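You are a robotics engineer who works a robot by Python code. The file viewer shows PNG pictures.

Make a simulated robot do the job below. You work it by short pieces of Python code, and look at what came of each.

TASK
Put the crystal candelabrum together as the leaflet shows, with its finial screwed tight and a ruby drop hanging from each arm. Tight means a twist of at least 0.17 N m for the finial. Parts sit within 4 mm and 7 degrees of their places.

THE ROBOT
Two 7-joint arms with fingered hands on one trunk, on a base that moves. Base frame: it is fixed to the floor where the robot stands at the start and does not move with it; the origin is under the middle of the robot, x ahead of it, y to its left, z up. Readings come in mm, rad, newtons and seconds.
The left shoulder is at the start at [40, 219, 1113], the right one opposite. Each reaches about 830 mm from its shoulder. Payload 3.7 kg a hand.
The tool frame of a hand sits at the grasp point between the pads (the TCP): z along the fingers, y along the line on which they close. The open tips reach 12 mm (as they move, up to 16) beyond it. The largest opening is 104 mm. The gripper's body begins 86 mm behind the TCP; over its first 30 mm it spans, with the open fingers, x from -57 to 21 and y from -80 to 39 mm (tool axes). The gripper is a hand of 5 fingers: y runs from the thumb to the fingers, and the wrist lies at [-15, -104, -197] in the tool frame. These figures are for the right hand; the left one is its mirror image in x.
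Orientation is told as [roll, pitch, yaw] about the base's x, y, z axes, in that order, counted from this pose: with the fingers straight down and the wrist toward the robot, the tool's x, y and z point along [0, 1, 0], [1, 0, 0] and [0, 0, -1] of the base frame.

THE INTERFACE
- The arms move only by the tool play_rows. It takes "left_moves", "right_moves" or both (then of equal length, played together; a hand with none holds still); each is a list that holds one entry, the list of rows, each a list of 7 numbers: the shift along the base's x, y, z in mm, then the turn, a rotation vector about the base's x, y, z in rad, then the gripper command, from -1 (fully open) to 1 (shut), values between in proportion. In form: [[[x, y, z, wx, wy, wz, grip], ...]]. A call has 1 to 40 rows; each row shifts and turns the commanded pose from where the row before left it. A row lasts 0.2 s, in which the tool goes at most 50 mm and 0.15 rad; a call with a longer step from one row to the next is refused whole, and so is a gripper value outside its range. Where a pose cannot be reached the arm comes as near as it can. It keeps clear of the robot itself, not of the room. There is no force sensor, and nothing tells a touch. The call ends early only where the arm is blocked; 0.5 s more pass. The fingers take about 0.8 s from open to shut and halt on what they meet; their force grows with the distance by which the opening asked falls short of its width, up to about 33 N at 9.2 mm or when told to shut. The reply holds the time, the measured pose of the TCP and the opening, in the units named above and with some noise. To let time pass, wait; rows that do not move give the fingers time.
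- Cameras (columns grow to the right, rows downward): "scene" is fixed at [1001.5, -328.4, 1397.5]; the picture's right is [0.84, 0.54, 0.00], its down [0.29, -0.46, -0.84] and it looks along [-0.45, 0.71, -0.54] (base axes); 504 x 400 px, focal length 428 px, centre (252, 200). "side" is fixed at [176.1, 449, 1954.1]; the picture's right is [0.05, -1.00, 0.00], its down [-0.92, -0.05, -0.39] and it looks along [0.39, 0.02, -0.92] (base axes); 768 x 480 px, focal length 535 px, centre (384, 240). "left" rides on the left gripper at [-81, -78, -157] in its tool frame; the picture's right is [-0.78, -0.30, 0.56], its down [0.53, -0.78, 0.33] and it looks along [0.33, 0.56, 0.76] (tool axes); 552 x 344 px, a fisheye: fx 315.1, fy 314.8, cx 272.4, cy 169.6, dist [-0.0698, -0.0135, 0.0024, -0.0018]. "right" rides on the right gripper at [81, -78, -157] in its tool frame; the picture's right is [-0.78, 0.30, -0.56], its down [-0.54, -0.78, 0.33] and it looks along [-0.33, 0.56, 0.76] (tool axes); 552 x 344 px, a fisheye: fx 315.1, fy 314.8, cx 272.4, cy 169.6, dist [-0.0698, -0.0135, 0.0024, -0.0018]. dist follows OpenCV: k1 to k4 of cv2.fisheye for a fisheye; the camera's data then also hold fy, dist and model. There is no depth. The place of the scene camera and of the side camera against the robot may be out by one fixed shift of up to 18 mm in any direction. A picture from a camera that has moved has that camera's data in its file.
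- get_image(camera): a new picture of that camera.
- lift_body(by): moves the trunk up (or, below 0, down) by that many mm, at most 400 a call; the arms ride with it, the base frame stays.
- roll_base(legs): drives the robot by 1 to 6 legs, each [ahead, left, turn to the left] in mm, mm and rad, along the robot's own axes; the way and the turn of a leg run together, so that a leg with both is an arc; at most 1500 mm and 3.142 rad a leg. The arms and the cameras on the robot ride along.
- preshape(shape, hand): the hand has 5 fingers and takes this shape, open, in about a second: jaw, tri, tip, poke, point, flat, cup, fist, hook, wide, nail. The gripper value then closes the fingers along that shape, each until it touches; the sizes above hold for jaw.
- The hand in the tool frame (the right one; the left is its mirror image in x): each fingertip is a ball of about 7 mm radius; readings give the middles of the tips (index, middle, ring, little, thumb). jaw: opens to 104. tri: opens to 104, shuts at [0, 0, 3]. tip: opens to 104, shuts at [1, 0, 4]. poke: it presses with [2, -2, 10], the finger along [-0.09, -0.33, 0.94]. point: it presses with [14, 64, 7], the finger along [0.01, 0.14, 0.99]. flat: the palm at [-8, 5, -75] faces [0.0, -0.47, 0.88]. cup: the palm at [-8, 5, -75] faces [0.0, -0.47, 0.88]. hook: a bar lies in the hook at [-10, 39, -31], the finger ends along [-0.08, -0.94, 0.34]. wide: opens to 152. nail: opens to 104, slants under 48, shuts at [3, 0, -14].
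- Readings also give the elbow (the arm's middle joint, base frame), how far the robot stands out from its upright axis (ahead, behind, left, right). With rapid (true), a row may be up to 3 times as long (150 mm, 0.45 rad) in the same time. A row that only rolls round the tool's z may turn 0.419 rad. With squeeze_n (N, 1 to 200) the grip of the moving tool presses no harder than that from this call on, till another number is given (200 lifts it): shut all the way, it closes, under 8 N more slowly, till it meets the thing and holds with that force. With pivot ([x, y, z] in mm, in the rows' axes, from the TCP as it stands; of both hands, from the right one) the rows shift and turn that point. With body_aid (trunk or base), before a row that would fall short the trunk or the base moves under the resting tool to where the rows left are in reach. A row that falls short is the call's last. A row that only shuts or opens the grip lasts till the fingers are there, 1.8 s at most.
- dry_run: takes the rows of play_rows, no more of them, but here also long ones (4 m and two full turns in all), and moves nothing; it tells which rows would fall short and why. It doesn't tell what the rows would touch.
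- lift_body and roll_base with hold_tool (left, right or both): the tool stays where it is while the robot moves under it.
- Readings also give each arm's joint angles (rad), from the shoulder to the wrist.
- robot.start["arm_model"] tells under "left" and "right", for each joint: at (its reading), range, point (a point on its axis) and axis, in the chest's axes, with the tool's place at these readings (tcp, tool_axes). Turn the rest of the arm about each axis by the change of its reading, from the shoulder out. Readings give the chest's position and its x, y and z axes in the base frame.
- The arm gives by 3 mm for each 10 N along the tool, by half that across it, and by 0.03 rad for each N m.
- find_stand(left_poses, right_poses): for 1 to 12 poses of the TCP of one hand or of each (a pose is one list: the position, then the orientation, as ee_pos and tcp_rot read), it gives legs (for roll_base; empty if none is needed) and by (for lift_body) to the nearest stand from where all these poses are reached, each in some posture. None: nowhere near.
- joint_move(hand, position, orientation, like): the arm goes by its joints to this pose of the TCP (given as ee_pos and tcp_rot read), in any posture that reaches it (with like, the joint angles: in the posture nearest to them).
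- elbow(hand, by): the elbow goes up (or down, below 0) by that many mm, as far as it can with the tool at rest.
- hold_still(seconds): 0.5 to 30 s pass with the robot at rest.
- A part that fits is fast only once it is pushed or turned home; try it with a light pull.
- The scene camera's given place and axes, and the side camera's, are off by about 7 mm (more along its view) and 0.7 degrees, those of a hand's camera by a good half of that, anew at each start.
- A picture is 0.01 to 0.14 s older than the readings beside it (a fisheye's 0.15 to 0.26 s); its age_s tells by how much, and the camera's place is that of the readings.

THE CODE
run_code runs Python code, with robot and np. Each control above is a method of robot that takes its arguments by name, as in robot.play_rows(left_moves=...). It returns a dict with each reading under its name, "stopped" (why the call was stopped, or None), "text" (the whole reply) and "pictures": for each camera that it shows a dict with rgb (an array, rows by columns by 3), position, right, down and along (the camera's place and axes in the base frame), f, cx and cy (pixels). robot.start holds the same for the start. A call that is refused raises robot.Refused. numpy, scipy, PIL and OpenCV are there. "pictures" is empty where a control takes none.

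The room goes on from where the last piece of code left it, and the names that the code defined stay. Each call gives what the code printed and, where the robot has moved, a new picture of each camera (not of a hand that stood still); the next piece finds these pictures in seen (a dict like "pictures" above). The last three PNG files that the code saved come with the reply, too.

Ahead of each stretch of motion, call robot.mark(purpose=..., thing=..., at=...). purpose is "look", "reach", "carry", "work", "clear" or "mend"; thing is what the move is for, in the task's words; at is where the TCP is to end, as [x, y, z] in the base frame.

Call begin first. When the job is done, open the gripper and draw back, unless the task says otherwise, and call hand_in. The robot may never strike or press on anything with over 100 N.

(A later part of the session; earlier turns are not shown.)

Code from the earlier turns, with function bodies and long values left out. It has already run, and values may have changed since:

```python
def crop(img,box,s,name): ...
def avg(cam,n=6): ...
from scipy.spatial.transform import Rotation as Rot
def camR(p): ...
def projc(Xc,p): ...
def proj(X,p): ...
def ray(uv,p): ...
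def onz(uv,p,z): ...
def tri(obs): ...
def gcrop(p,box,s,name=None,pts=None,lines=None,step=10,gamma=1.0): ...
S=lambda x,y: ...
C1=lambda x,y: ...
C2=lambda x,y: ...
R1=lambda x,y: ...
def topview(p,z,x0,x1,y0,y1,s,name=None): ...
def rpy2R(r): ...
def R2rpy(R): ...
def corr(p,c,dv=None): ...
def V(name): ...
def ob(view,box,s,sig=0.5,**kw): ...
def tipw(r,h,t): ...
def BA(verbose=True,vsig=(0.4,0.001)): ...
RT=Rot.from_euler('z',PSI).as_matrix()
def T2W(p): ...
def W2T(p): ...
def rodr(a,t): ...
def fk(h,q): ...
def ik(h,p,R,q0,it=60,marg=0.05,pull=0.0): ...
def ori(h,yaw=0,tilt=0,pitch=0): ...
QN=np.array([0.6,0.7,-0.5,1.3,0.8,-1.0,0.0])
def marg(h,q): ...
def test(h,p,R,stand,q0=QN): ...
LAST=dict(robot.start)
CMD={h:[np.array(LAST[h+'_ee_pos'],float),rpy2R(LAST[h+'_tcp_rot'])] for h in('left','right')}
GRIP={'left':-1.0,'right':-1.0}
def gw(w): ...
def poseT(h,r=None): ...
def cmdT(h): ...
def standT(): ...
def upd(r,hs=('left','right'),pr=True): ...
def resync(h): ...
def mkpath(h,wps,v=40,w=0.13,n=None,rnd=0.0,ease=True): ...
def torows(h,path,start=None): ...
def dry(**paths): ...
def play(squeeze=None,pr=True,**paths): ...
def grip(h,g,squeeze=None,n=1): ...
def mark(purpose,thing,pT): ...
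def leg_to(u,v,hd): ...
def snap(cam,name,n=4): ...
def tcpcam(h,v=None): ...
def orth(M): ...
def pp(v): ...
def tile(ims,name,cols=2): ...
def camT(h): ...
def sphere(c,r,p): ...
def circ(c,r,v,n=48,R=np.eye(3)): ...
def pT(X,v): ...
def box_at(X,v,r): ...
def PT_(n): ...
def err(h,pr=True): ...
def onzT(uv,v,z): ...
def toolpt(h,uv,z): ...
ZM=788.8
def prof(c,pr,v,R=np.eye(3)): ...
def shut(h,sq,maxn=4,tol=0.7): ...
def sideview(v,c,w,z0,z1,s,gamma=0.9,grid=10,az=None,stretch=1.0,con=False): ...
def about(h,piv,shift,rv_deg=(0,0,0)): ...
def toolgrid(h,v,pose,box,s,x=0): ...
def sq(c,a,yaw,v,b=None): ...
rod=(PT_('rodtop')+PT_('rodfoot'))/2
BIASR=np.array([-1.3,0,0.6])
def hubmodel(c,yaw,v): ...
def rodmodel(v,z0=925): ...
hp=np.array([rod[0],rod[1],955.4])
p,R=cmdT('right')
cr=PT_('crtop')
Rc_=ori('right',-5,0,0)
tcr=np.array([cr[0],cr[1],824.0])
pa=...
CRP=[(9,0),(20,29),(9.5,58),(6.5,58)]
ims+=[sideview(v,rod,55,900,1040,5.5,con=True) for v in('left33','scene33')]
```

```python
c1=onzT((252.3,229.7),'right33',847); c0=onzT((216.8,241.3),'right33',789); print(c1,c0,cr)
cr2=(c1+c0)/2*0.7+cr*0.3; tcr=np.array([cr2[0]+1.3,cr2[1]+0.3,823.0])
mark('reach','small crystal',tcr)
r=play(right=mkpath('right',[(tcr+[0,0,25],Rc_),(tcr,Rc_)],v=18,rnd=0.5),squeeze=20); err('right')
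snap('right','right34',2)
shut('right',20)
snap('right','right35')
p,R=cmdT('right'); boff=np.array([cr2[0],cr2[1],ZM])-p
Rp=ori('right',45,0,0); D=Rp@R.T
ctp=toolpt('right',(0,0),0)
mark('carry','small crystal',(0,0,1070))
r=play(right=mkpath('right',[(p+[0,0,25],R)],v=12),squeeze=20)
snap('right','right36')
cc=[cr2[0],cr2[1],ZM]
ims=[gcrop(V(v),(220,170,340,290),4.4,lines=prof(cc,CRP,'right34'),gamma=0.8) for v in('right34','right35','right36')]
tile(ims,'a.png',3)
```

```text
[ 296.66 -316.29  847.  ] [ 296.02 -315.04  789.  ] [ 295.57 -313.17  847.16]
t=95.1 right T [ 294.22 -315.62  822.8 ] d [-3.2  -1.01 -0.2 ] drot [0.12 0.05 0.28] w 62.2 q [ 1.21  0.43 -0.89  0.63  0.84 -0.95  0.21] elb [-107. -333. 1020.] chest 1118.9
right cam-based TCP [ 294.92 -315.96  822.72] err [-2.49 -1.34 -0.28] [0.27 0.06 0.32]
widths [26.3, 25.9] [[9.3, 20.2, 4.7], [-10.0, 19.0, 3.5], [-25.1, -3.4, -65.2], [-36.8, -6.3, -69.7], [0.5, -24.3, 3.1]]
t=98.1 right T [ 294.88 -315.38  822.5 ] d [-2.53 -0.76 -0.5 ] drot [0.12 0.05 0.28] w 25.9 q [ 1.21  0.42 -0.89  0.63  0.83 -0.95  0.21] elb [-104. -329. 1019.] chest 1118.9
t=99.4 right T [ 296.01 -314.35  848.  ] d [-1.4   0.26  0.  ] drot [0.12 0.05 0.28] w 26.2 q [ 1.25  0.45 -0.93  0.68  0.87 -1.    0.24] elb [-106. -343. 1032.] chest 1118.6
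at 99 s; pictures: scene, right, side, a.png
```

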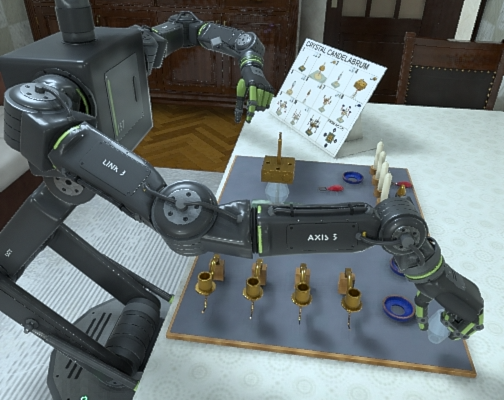

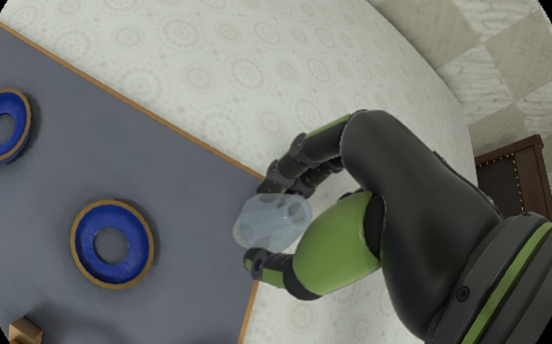

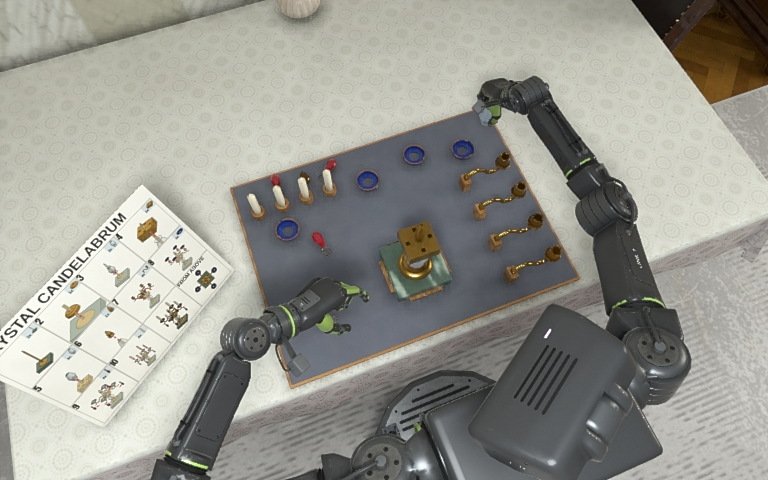

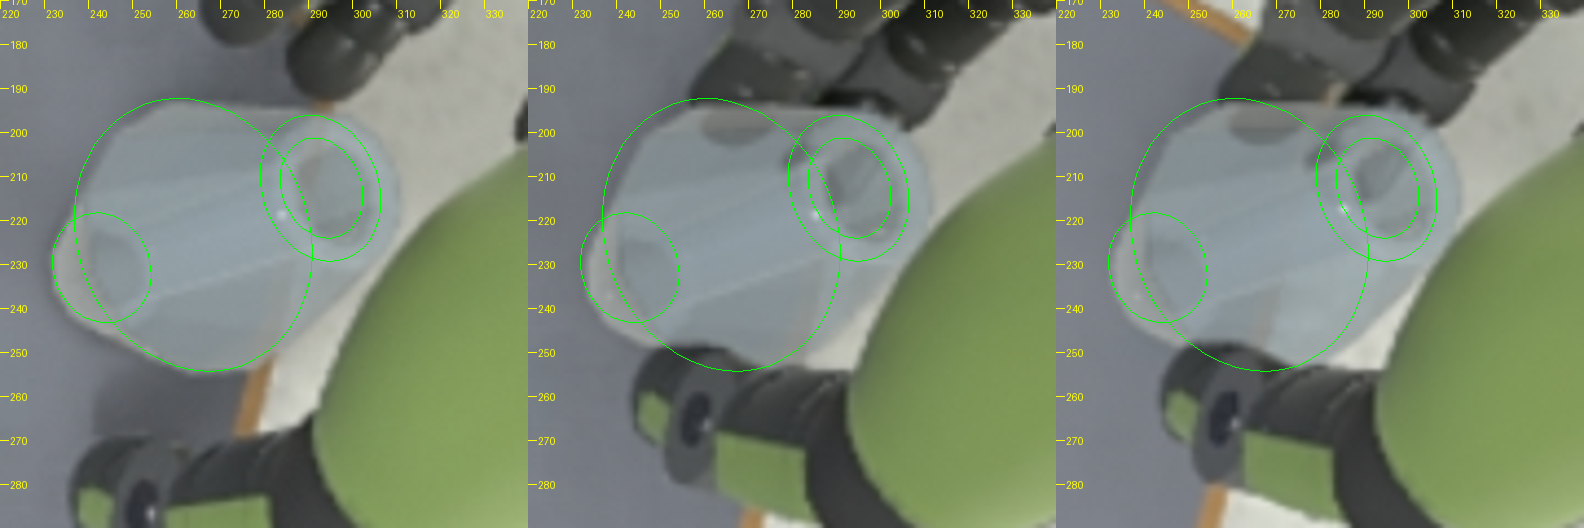

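```python
cb=toolpt('right',(245.3,232.8),34.0); ct_=toolpt('right',(296.0,212.3),-24.0); print(cb,ct_)
Rp=ori('right',55,0,0)
tp=np.array([rod[0],rod[1],1034.0])-Rp@cb-BIASR
mark('carry','small crystal',tp)
p,R=cmdT('right')
pa=mkpath('right',[(p+[-15,15,100],R),(tp+[55,-65,14],Rp),(tp+[0,0,8],Rp),(tp,Rp)],v=36,rnd=1.0)
print(len(pa),dry(right=pa))
r=play(right=pa); err('right')
snap('left','left37'); snap('right','right37'); snap('scene','scene37')
tile([sideview(v,rod,35,985,1105,8,con=True,gamma=1.2) for v in('left37','scene37')],'a.png')
```

```text
[-1.02  0.61 34.  ] [ -0.41   2.26 -24.  ]
18 every row is in reach
right fingertips at the last pose, as now bent (base frame): [[615.0, 431.0, 1064.0], [632.0, 427.0, 1064.0], [644.0, 401.0, 1133.0], [655.0, 397.0, 1137.0], [616.0, 386.0, 1065.0]]
t=104.1 right T [   2.5     2.82 1067.4 ] d [0.11 1.76 0.  ] drot [ 0.21 -0.   -0.07] w 25.8 q [ 1.42  0.39 -0.88  1.89  1.33 -1.63  0.41] elb [ -86. -323. 1080.] chest 1120.6
right cam-based TCP [   2.57    2.44 1068.59] err [0.18 1.39 1.19] [ 0.12 -0.08 -0.  ]
at 104 s; pictures: scene, right, side, a.png
```

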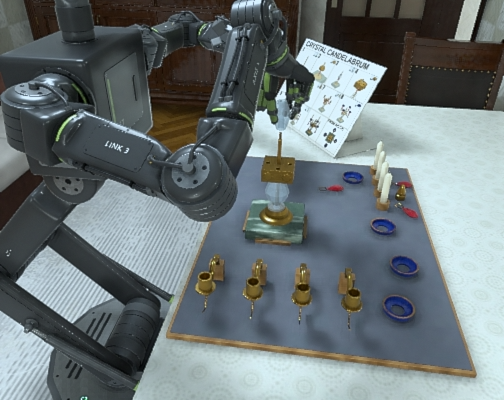

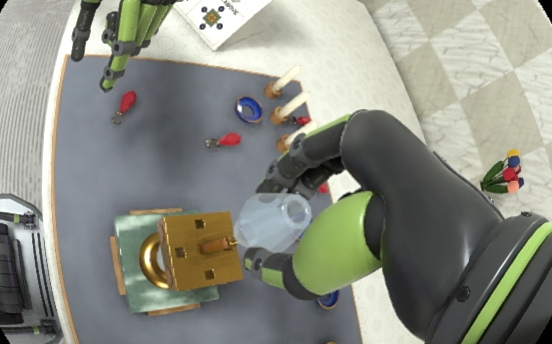

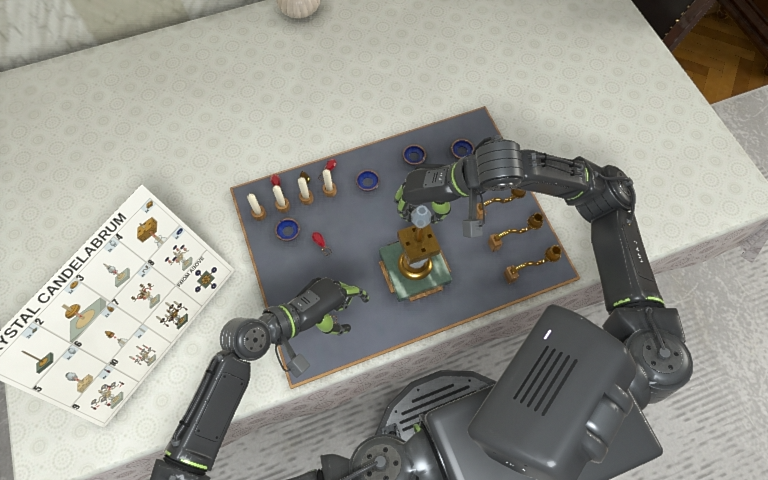

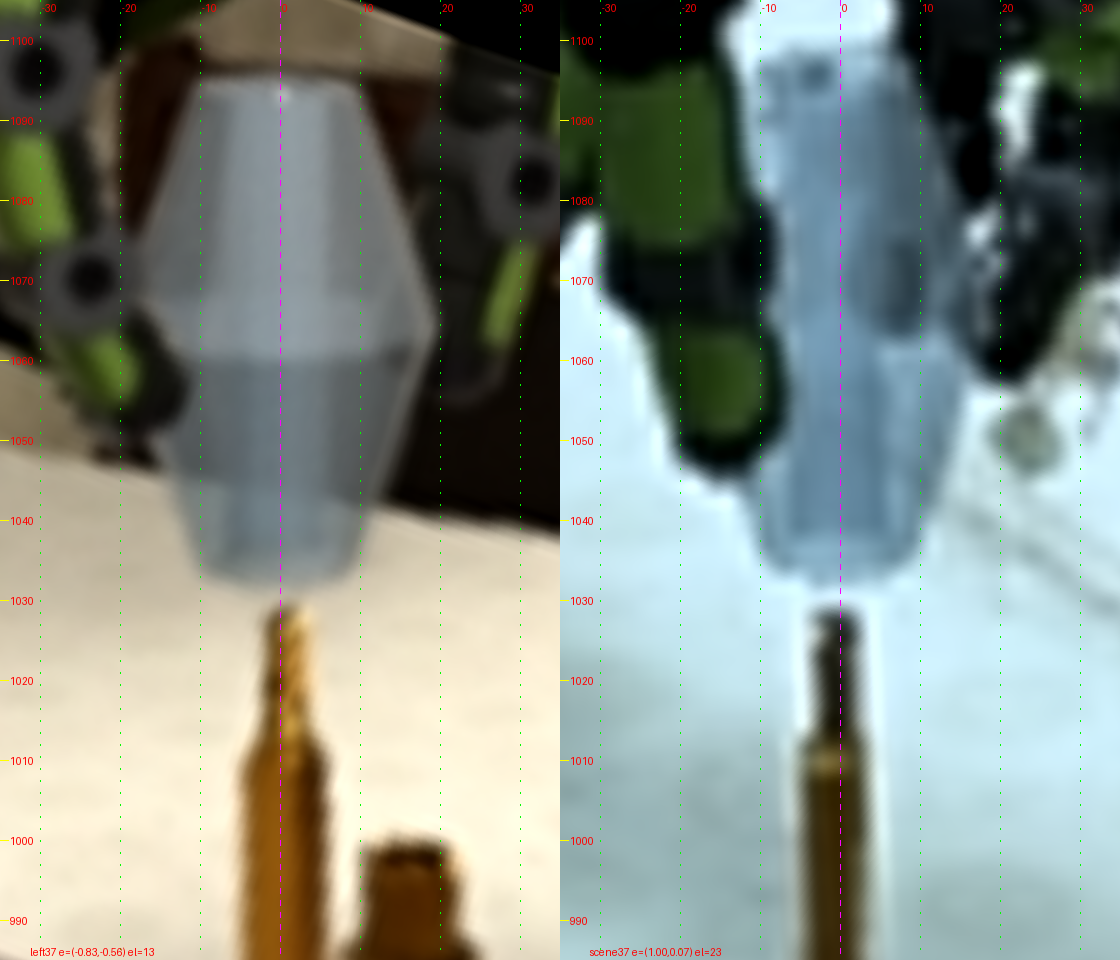

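```python
p,R=cmdT('right'); p=p+[-0.3,-1.4,0]
mark('carry','small crystal',p-[0,0,80])
r=play(right=[(p+[0,0,-z],R,1) for z in(2,8,15,19,22,25,28,32)]); e=err('right')
snap('left','left38'); snap('right','right38'); snap('scene','scene38')
tile([sideview(v,rod,35,960,1080,6,con=True,gamma=1.2) for v in('left38','scene38')]+[gcrop(V(v),(220,170,340,290),3.5,gamma=0.8) for v in('right37','right38')],'a.png',4)
```

```text
t=106.2 right T [   1.97   -0.02 1036.7 ] d [-0.12  0.32  1.3 ] drot [ 0.3  -0.07 -0.07] w 25.8 q [ 1.34  0.43 -0.9   1.95  1.28 -1.59  0.41] elb [ -97. -333. 1060.] chest 1120.6
right cam-based TCP [   1.14   -0.28 1035.8 ] err [-0.95  0.07  0.4 ] [ 0.24 -0.12 -0.07]
at 106 s; pictures: scene, right, side, a.png
```

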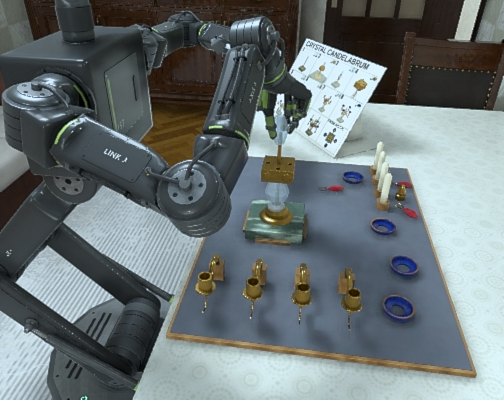

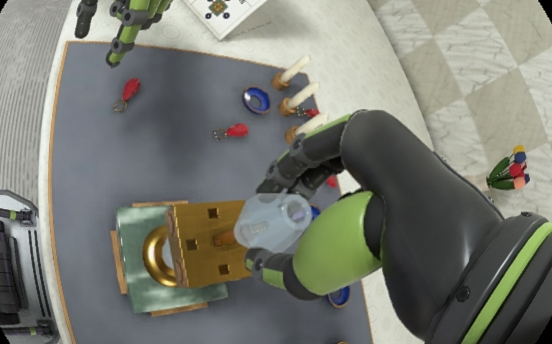

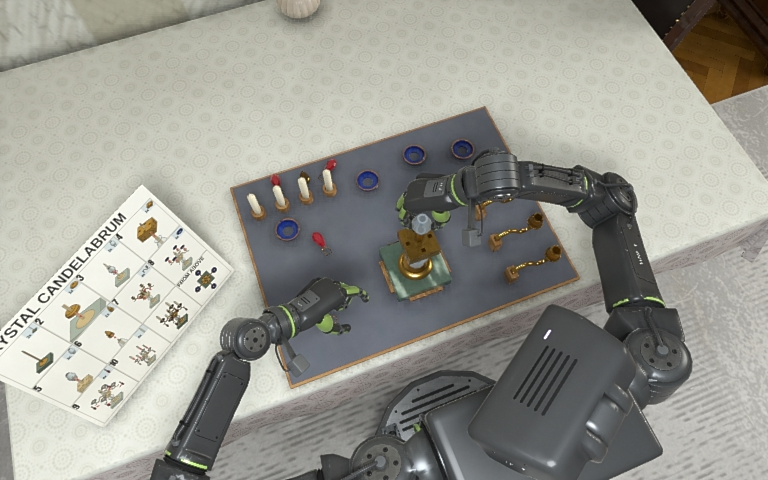

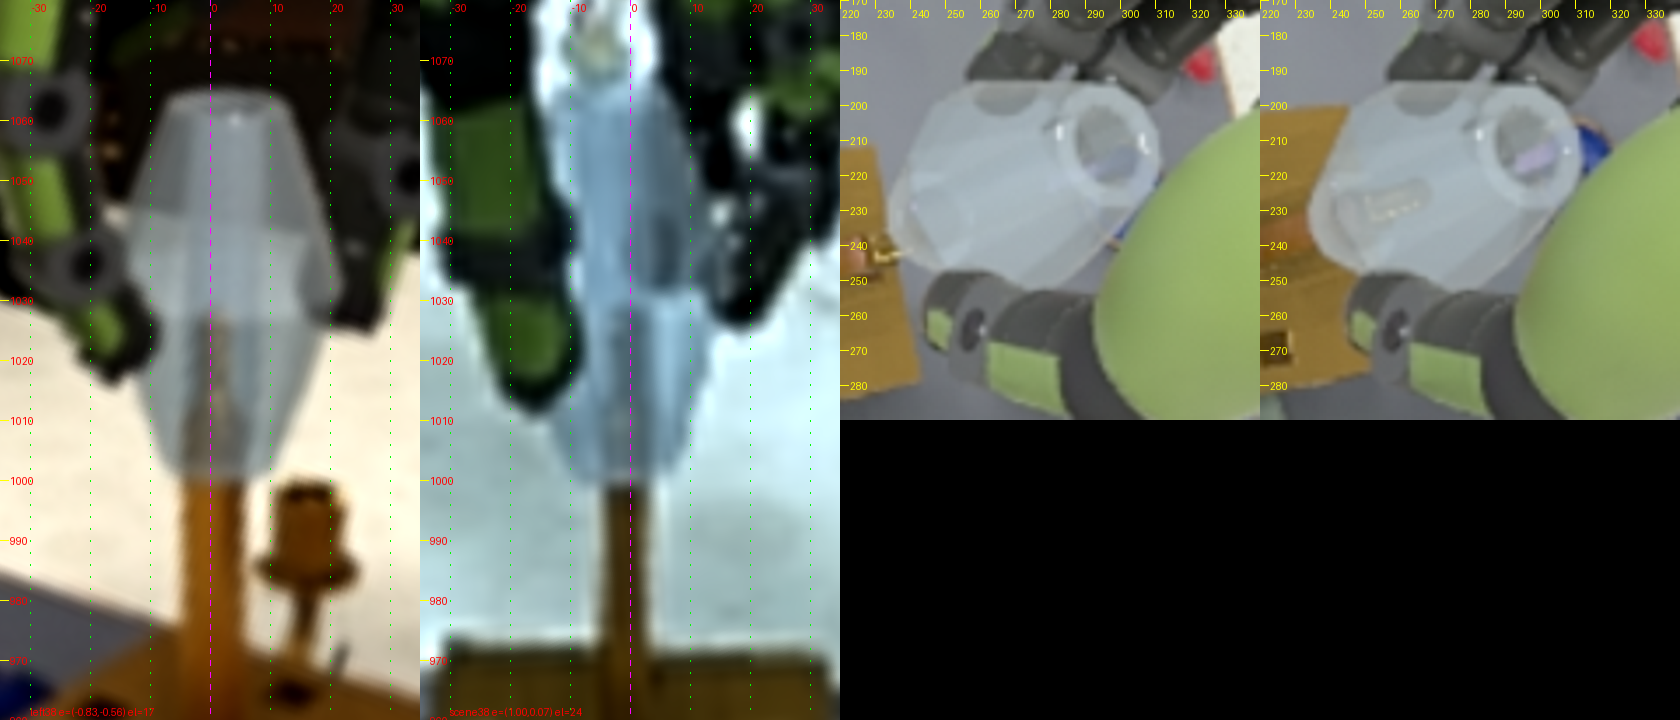

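```python
p,R=cmdT('right'); p=p+[1.0,0.3,0]
r=play(right=[(p+[0,0,-z],R,1) for z in(4,14,26,37,44,48,49.5)]); e=err('right')
snap('left','left39'); snap('scene','scene39')
im1=[sideview(v,rod,35,935,1045,6,con=True,gamma=1.2) for v in('left39','scene39')]
tile(im1,'a.png',4)
```

```text
t=107.8 right T [  1.86   0.47 987.9 ] d [-1.23  0.51  2.  ] drot [ 0.3  -0.07 -0.07] w 25.8 q [ 1.24  0.46 -0.95  1.99  1.19 -1.51  0.39] elb [-106. -345. 1026.] chest 1120.6
right cam-based TCP [  1.51   0.35 987.04] err [-1.58  0.4   1.14] [ 0.09 -0.06 -0.04]
at 108 s; pictures: scene, right, side, a.png
```

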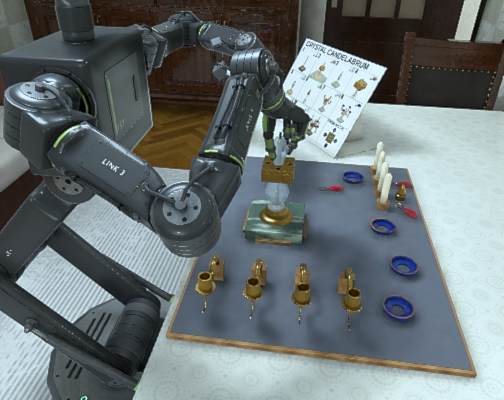

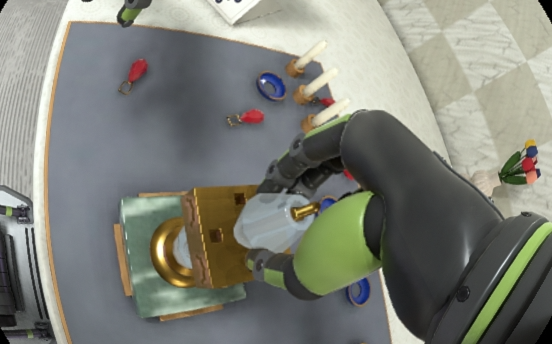

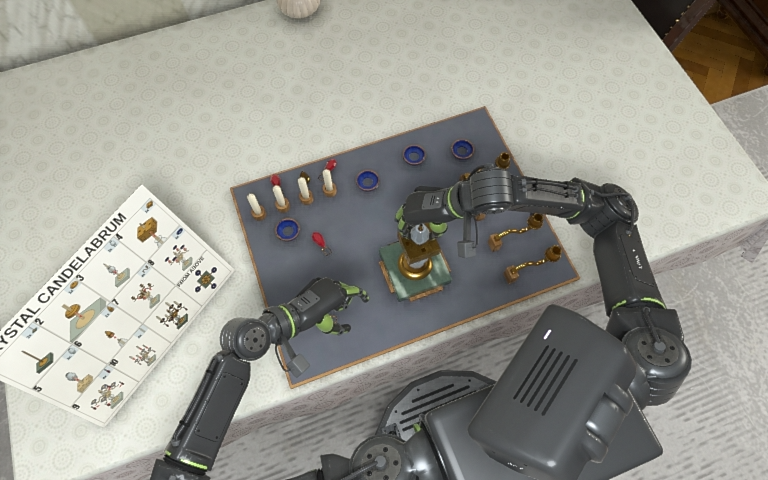

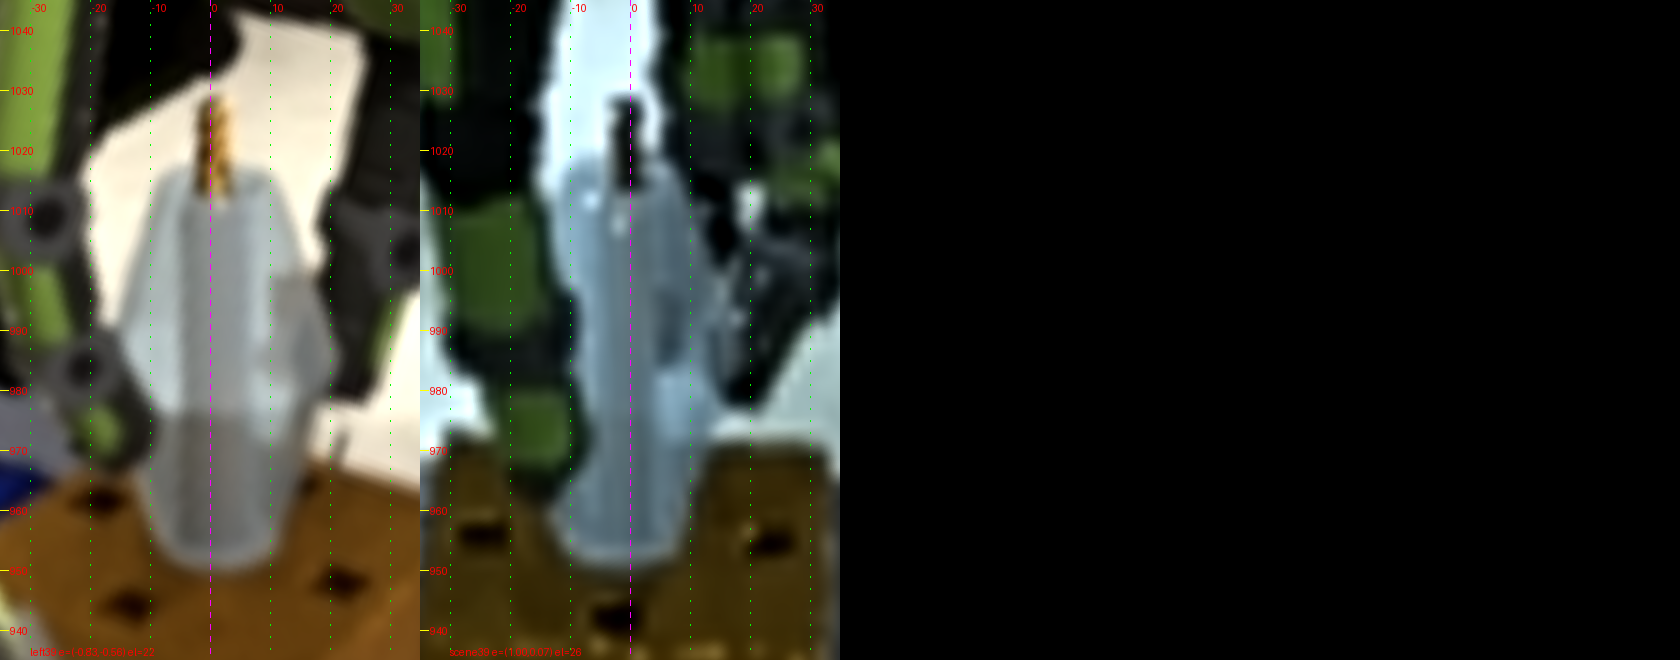

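```python
def seg_dist_box(a,b,half,cen):
    P_=a+np.linspace(0,1,8)[:,None]*(b-a); d=np.maximum(np.abs(P_-cen)-half,0); return np.linalg.norm(d,axis=1).min()
def score(h,p,R,stand,q0=QN):
    ub,vb,zc=stand[:3]; Rb=Rot.from_euler('z',np.radians(stand[3] if len(stand)>3 else 0)).as_matrix()
    pc=Rb.T@(np.array(p,float)-[ub,vb,zc]); q,ep,er=ik(h,pc,Rb.T@R,q0,it=45,pull=0.2,marg=0.02)
    if ep>1 or er>0.01: return -ep/100-er,q
    t,Rq,ps,ax=fk(h,q); m=marg(h,q)
    dch=min(seg_dist_box(ps[3],ps[5],np.array([115,130,200]),np.array([0,0,0])),seg_dist_box(ps[5],t,np.array([115,130,200]),np.array([0,0,0])))
    return min(m,(dch-55)/150),q
import time; t0=time.time()
CU={i:PT_(f'cup{i}') for i in(1,2,3,4)}
DIRS={'R':0,'F':90,'L':180,'N':-90}
def cupat(k,z=990): a=np.radians(DIRS[k]-90); return np.array([rod[0]+118*np.cos(a),rod[1]+118*np.sin(a),z])
for stand in [(-340,0,1120),(-400,0,1200),(-400,120,1200),(-460,120,1200)]:
    print(stand)
    yaws=list(range(-45,196,15)); print('yaw    ',' '.join(f'{y:4d}' for y in yaws))
    for n,p in [(f'pick{i}',[CU[i][0],CU[i][1],868]) for i in(1,2,3,4)]+[('place'+k,cupat(k,1010)) for k in 'RFLN']:
        out=[];q=QN
        for y in yaws:
            s,q1=score('right',p,ori('right',y),stand,q); q=q1 if s>0 else QN; out.append(s)
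        print(f'{n:7s}',' '.join(f'{100*s:4.0f}' if s>0 else '   .' for s in out))
print(time.time()-t0)
```

```text
(-340, 0, 1120)
yaw      -45  -30  -15    0   15   30   45   60   75   90  105  120  135  150  165  180  195
pick1      .    .    .    .    .    .    .    3   11   19   25   30   33   26   17   10    6
pick2      .    .    .    .    .    7   16   27   36   46   51   38   27   18   11    6    3
pick3      7   19   18   20   26   34   44   55   67   58   43   30   19   11    4    2    2
pick4      8   34   49   52   57   66   77   80   64   47   32   19    8    2    2    2    2
placeR    21   14    8    3    3    5   11   19   28   38   48   43   32   21   12    4    2
placeF    15   28   37   46   56   60   64   72   72   62   50   36   22    7    2    2    .
placeL     .   15   22   31   40   49   51   54   60   60   56   50   43   34   19    5    2
placeN     .    .    .    .    .    .    .    .    .    8   17   27   36   36   36   31   22
(-400, 0, 1200)
yaw      -45  -30  -15    0   15   30   45   60   75   90  105  120  135  150  165  180  195
pick1      .    .    .    .    2   10   19   28   37   45   53   52   40   31   24   19   15
pick2      5   19   18   21   26   34   44   54   65   72   55   42   31   23   16   12   10
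pick3     14   35   48   50   55   64   74   87   75   58   43   30   20   11    6    3    3
pick4     28   45   65   84   90  100   95   80   63   46   30    .    .    .    .    .    .
placeR    16   24   20   16   16   20   26   35   46   57   58   45   33   22   12    4    2
placeF     .    .   16   43   61   74   82   83   77   65   51   35   18    2    .    .    .
placeL     .    .    .   23   43   51   58   62   62   59   54   47   38   29   15    2    .
placeN     .   11    6    7    2    .    .    5   12   21   31   42   52   49   38   28   19
(-400, 120, 1200)
yaw      -45  -30  -15    0   15   30   45   60   75   90  105  120  135  150  165  180  195
pick1      8    9   14   21   29   39   49   58   53   51   51   38   26   18   13   10    8
pick2     32   32   35   41   50   60   72   83   75   52   37   25   17   11    8    6    7
pick3     42   61   63   69   77   89   96   74   55   39   25   14    6    2    2    .    6
pick4     48   68   87  102  106   97   81   62   44    .    .    .    .    .    .    .    .
placeR     8   14   11   12   16   23   32   43   54   58   44   31   20   10    2    2    2
placeF     .   13   37   54   62   66   74   80   70   56   41   27   12    2    2    2    2
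placeL     .    .   20   38   34   34   37   44   53   64   67   54   41   28   16    6    2
placeN     .    .    .    .    .    .    .    .    2   11   21   30   38   39   30   22   16
(-460, 120, 1200)
yaw      -45  -30  -15    0   15   30   45   60   75   90  105  120  135  150  165  180  195
pick1     25   25   28   35   43   53   64   73   66   53   39   28   19   13    9    8    8
pick2     42   52   54   60   69   79   92   79   59   42   29   18   10    4    2    3    .
pick3     45   67   86   92  101  102   85   65   47   31    .    .    .    .    .    .    .
pick4     59   74   89   99  100   85   58    .    .    .    .    .    .    .    .    .    .
placeR     9   28   33   34   38   45   55   66   66   51   37   23   12    2    2    2    2
placeF     2    4   11   33   59   74   79   74   63   48   31   12    .    .    .    .    .
placeL     .    .   19   42   55   55   60   68   78   72   59   45   31   17    3    2    2
placeN    17    8    .    .    .    .    5   14   23   34   44   52   41   30   21   13    7
8.926877498626709
at 108 s; pictures: none, as the robot has not moved
```

```python
p,R=cmdT('right')
Rw=ori('right',60,25,20); pw=np.array([-148,-190,990.])
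mark('clear','small crystal',pw)
r=play(right=[(p,R,gw(52))],squeeze=20,pr=False)
pa=mkpath('right',[(p+[0,0,55],R,gw(52)),(p+[10,-70,60],ori('right',57,10,5),gw(52)),(pw,Rw,gw(52))],v=34,rnd=0.6)
print(len(pa),dry(right=pa))
r=play(right=pa)
mark('reach','finial',(312,170,920))
r=robot.preshape(shape='tri',hand='left'); upd(r); GRIP['left']=-1
r=robot.roll_base(legs=[leg_to(-340,0,0)]); LAST.update({k:v for k,v in r.items() if k!='pictures'})
def resync2(h):
    "take the commanded pose from the mean of the reading and the camera's pose"
    p1,R1=poseT(h); p2,R2=tcpcam(h); R=Rot.from_matrix([R1,R2]).mean().as_matrix(); CMD[h]=[T2W((p1+p2)/2),RT@R]
resync2('left'); resync2('right'); upd(r); print(standT())
def cmd_from_dry(h):
    r=robot.dry_run(**{h+'_moves':[[[0,0,0,0,0,0,GRIP[h]]]]}); k=[k for k in r if 'fingertips' in k][0]
    tips=np.array(r[k]); loc=np.array(LAST[h+'_fingertips']); R=CMD[h][1]
    return W2T((tips-loc@R.T).mean(0))
for h in('left','right'): print(h,cmd_from_dry(h),cmdT(h)[0])
```

```text
12 every row is in reach
right fingertips at the last pose, as now bent (base frame): [[556.0, 205.0, 1002.0], [572.0, 206.0, 994.0], [607.0, 148.0, 1026.0], [620.0, 146.0, 1025.0], [558.0, 142.0, 976.0]]
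t=113.3 right T [-149.4  -189.62  990.3 ] d [-1.4   0.38  0.3 ] drot [0.22 0.16 0.17] w 52.2 q [-0.05  1.14  0.3   2.29  2.15 -1.24 -0.32] elb [-373. -510.  985.] chest 1120.5
t=114.2 left T [-105.97  173.79  991.7 ] d [-0.97 -1.21  1.7 ] drot [ 0.03 -0.13  0.31] w 96.9 q [ 1.2   1.5  -1.2   2.23  2.37 -0.79 -0.51] elb [-351.  535. 1107.] chest 1120.5
t=114.2 right T [-149.4  -189.62  990.4 ] d [-1.4   0.38  0.4 ] drot [0.22 0.16 0.17] w 52.2 q [-0.05  1.14  0.3   2.29  2.15 -1.24 -0.32] elb [-373. -510.  985.] chest 1120.5
t=116.0 left T [-18.38 167.89 990.7 ] d [-0.34  0.03  0.15] drot [0.04 0.04 0.03] w 99.2 q [ 1.2   1.5  -1.2   2.23  2.37 -0.79 -0.51] elb [-259.  531. 1106.] chest 1119.8
t=116.0 right T [ -65.11 -195.54  990.8 ] d [-0.45  0.34 -0.06] drot [-0.02  0.02  0.01] w 52.2 q [-0.05  1.14  0.3   2.29  2.15 -1.24 -0.32] elb [-293. -511.  984.] chest 1119.8
(np.float64(-342.17461315067084), np.float64(-2.924741901231336), np.float64(1119.8), np.float64(-0.07740636840076916))
left [-17.91 167.9  997.68] [-18.04 167.86 990.55]
right [ -64.43 -195.95  997.84] [ -64.66 -195.88  990.86]
at 116 s; pictures: scene, right, left, side
```

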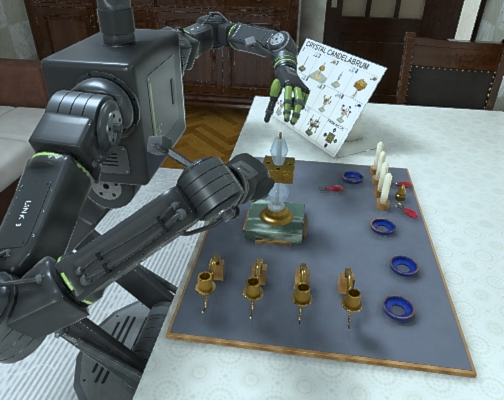

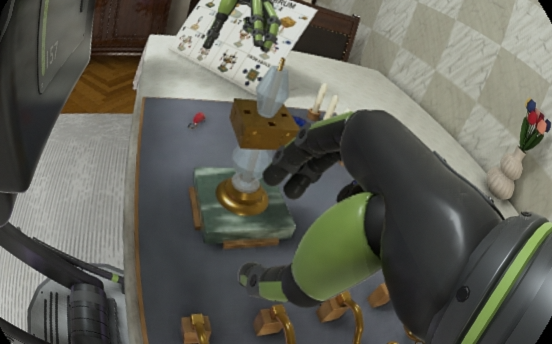

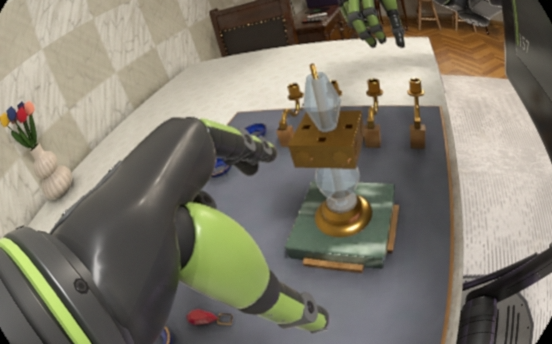

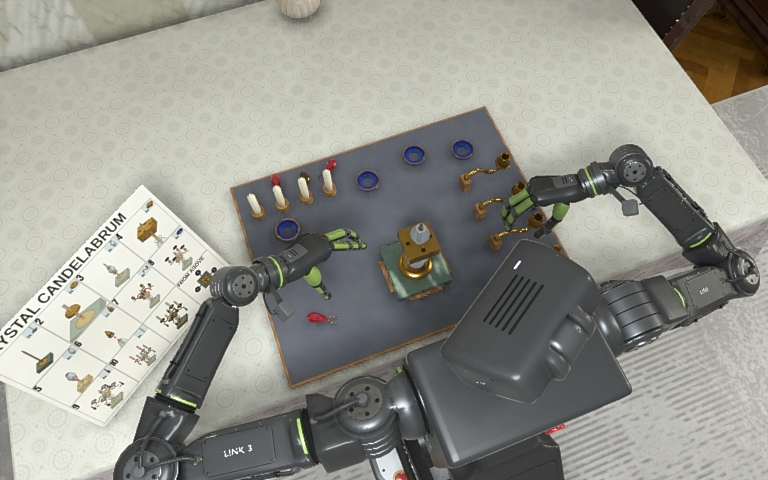

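```python
def resync3(h):
    resync2(h); CMD[h][0]=T2W(cmd_from_dry(h))
for h in('left','right'): resync3(h)
fi=PT_('fintop'); print(fi)
Rf=ori('left',-68,0,0); tf=np.array([fi[0],fi[1],803.])
mark('reach','finial',tf+[0,0,75])
pa=mkpath('left',[(tf+[-70,10,160],Rf,gw(50)),(tf+[0,0,135],Rf,gw(48)),(tf+[0,0,75],Rf,gw(48))],v=36,rnd=0.7)
print(len(pa),dry(left=pa), dry(left=mkpath('left',[(tf+[-70,10,160],Rf),(tf+[0,0,135],Rf),(tf,Rf)],v=36)))
```

```text
[312.93 169.27 832.76]
14 every row is in reach
left fingertips at the last pose, as now bent (base frame): [[871.0, 645.0, 874.0], [883.0, 658.0, 873.0], [846.0, 715.0, 934.0], [853.0, 724.0, 940.0], [791.0, 732.0, 876.0]] every row is in reach
left fingertips at the last pose, as now bent (base frame): [[870.0, 645.0, 799.0], [883.0, 658.0, 798.0], [846.0, 715.0, 858.0], [853.0, 724.0, 864.0], [791.0, 733.0, 800.0]]
at 116 s; pictures: scene, side
```

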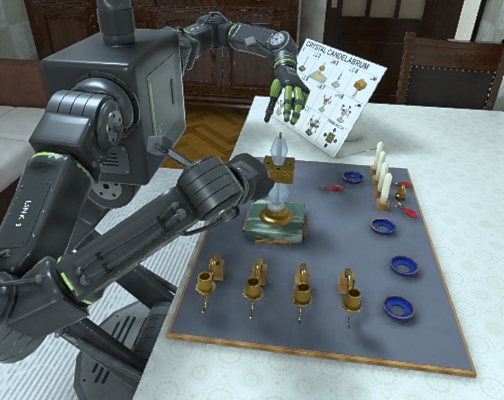

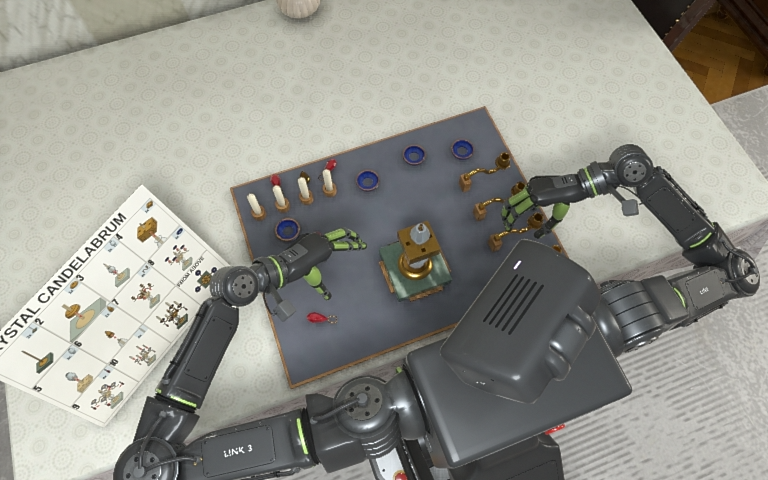

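```python
r=play(left=pa); err('left')
snap('left','left40'); snap('scene','scene40'); snap('right','right40')
gcrop(V('left40'),(150,0,552,344),4,'a.png',pts=pp('left40'),gamma=0.8,step=20)
tile([sideview(v,fi,30,775,850,10,gamma=0.8) for v in('left40','scene0','left5')],'b.png',3)
```

```text
t=120.1 left T [315.2  171.01 877.  ] d [ 2.27  1.74 -1.  ] drot [-0.1   0.08  0.26] w 48.2 q [ 1.39  0.39 -1.23  0.63  1.81 -1.24 -1.06] elb [   0.  317. 1068.] chest 1123.0
left cam-based TCP [314.23 171.45 875.82] err [ 1.3   2.18 -2.18] [-0.13  0.04  0.16]
at 120 s; pictures: scene, left, side, a.png, b.png
```

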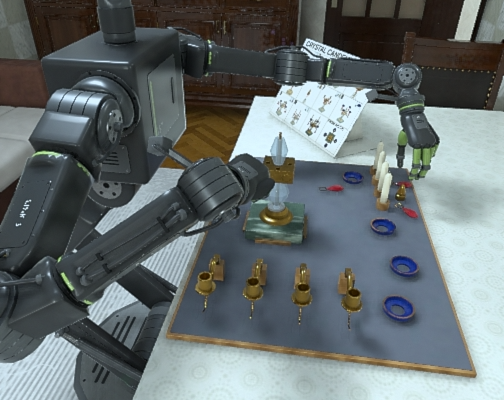

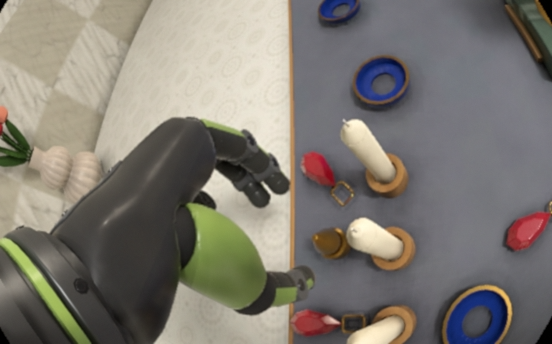

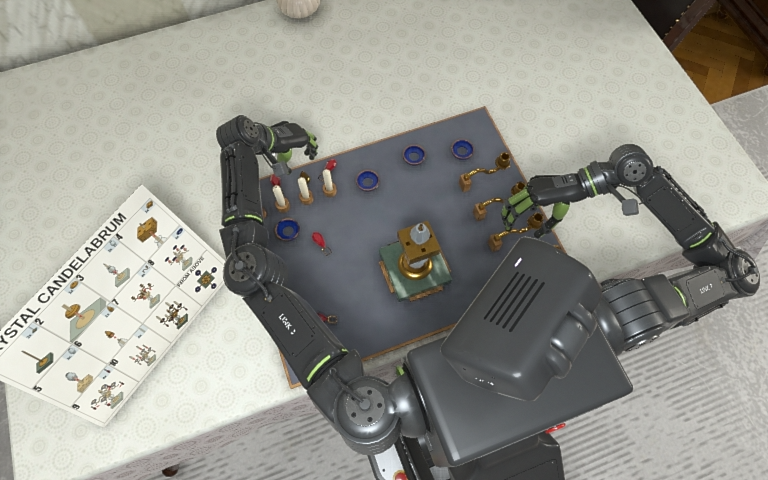

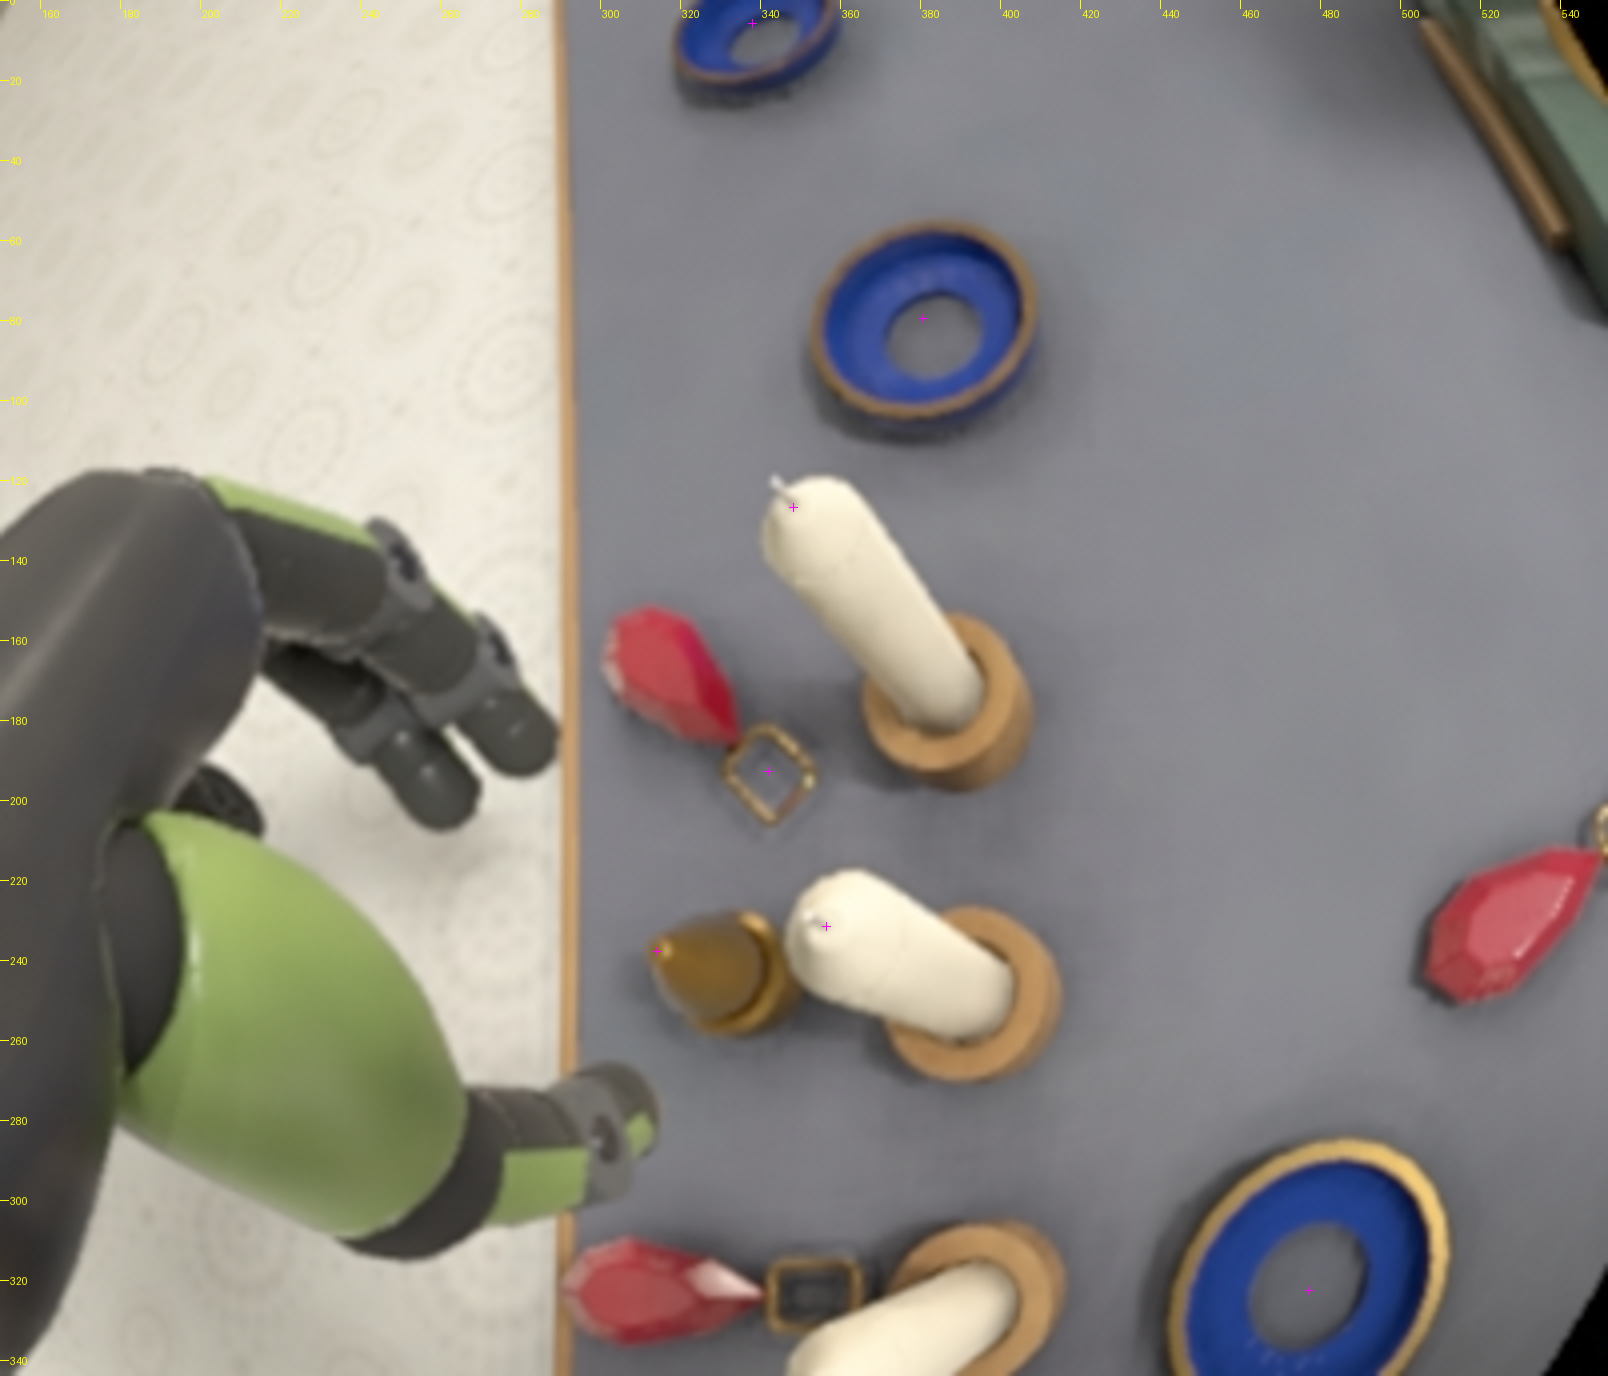

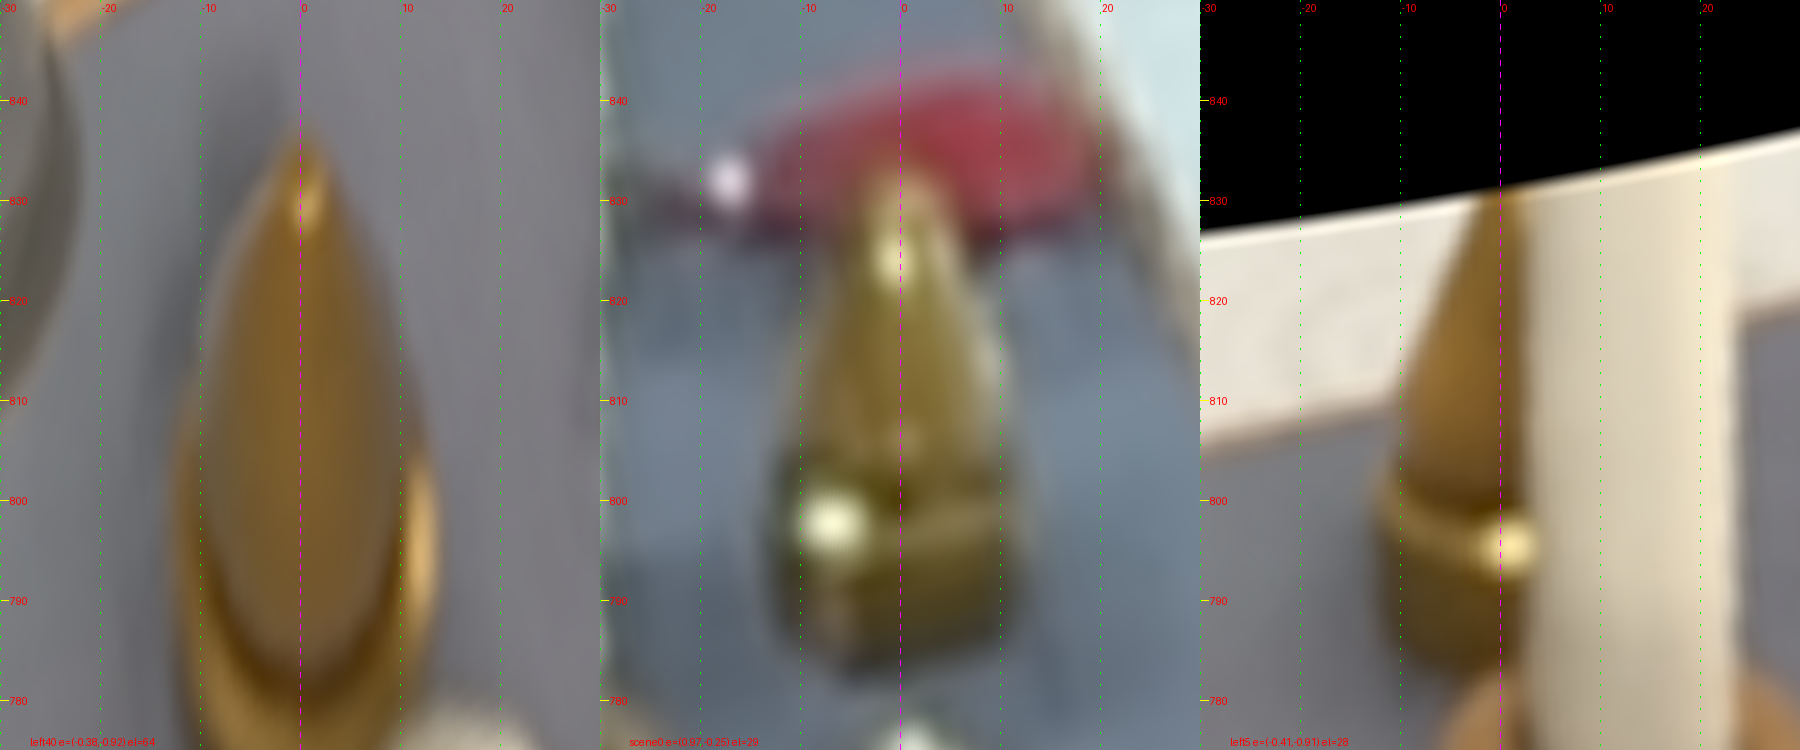

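```python
f4=lambda x,y:(150+x/4,y/4)
print('ring3',[onzT(f4(*q),'left40',796)[:2].round(1) for q in((770,722),(820,778),(773,826),(722,775))])
print('drop3 tip,end',onzT(f4(742,745),'left40',796),onzT(f4(622,622),'left40',796))
print('ring4',[onzT(f4(*q),'left40',796)[:2].round(1) for q in((768,1258),(862,1258),(862,1333),(768,1333))])
print('drop4 tip,end',onzT(f4(765,1295),'left40',796),onzT(f4(562,1293),'left40',796), 'width',onzT(f4(632,1238),'left40',796),onzT(f4(632,1343),'left40',796))
print('finial',onzT(f4(741,973),'left40',803),onzT(f4(655,950),'left40',835))
```

```text
ring3 [array([302.5, 114.7]), array([291.9, 129.4]), array([303.2, 138. ]), array([314.5, 124.5])]
drop3 tip,end [309.4 118.6 796. ] [338.26  81.96 796.  ]
ring4 [array([306. , 229.3]), array([286. , 230.1]), array([285.6, 246. ]), array([305.6, 245.7])]
drop4 tip,end [306.49 237.32 796.  ] [353.78 237.79 796.  ] width [336.93 224.66 796.  ] [336.41 248.68 796.  ]
finial [308.77 169.81 803.  ] [312.26 169.46 835.  ]
at 120 s; pictures: none, as the robot has not moved
```

```python
tf=np.array([312.5-1.6,169.3-1.8,804.0])
mark('reach','finial',tf)
r=play(left=mkpath('left',[(tf+[0,0,45],Rf,gw(38)),(tf+[0,0,4],Rf,gw(38)),(tf,Rf,gw(38))],v=14,rnd=0.4),squeeze=20); err('left')
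snap('left','left41'); snap('scene','scene41')
FP=[(13,0),(13,13),(10,20),(0.5,46)]
tile([gcrop(V('left41'),(220,160,360,300),5,lines=prof([312.5,169.4,ZM],FP,'left41'),gamma=0.8),gcrop(V('scene41'),(370,150,430,220),10,gamma=0.8)],'a.png')
```

```text
t=122.2 left T [310.69 168.13 804.2 ] d [-0.21  0.63  0.2 ] drot [-0.1   0.08  0.26] w 38.2 q [ 1.29  0.34 -1.27  0.53  1.86 -1.14 -1.18] elb [  -5.  305. 1033.] chest 1121.1
left cam-based TCP [309.86 167.79 802.92] err [-1.04  0.29 -1.08] [-0.23  0.02  0.19]
at 122 s; pictures: scene, left, side, a.png
```

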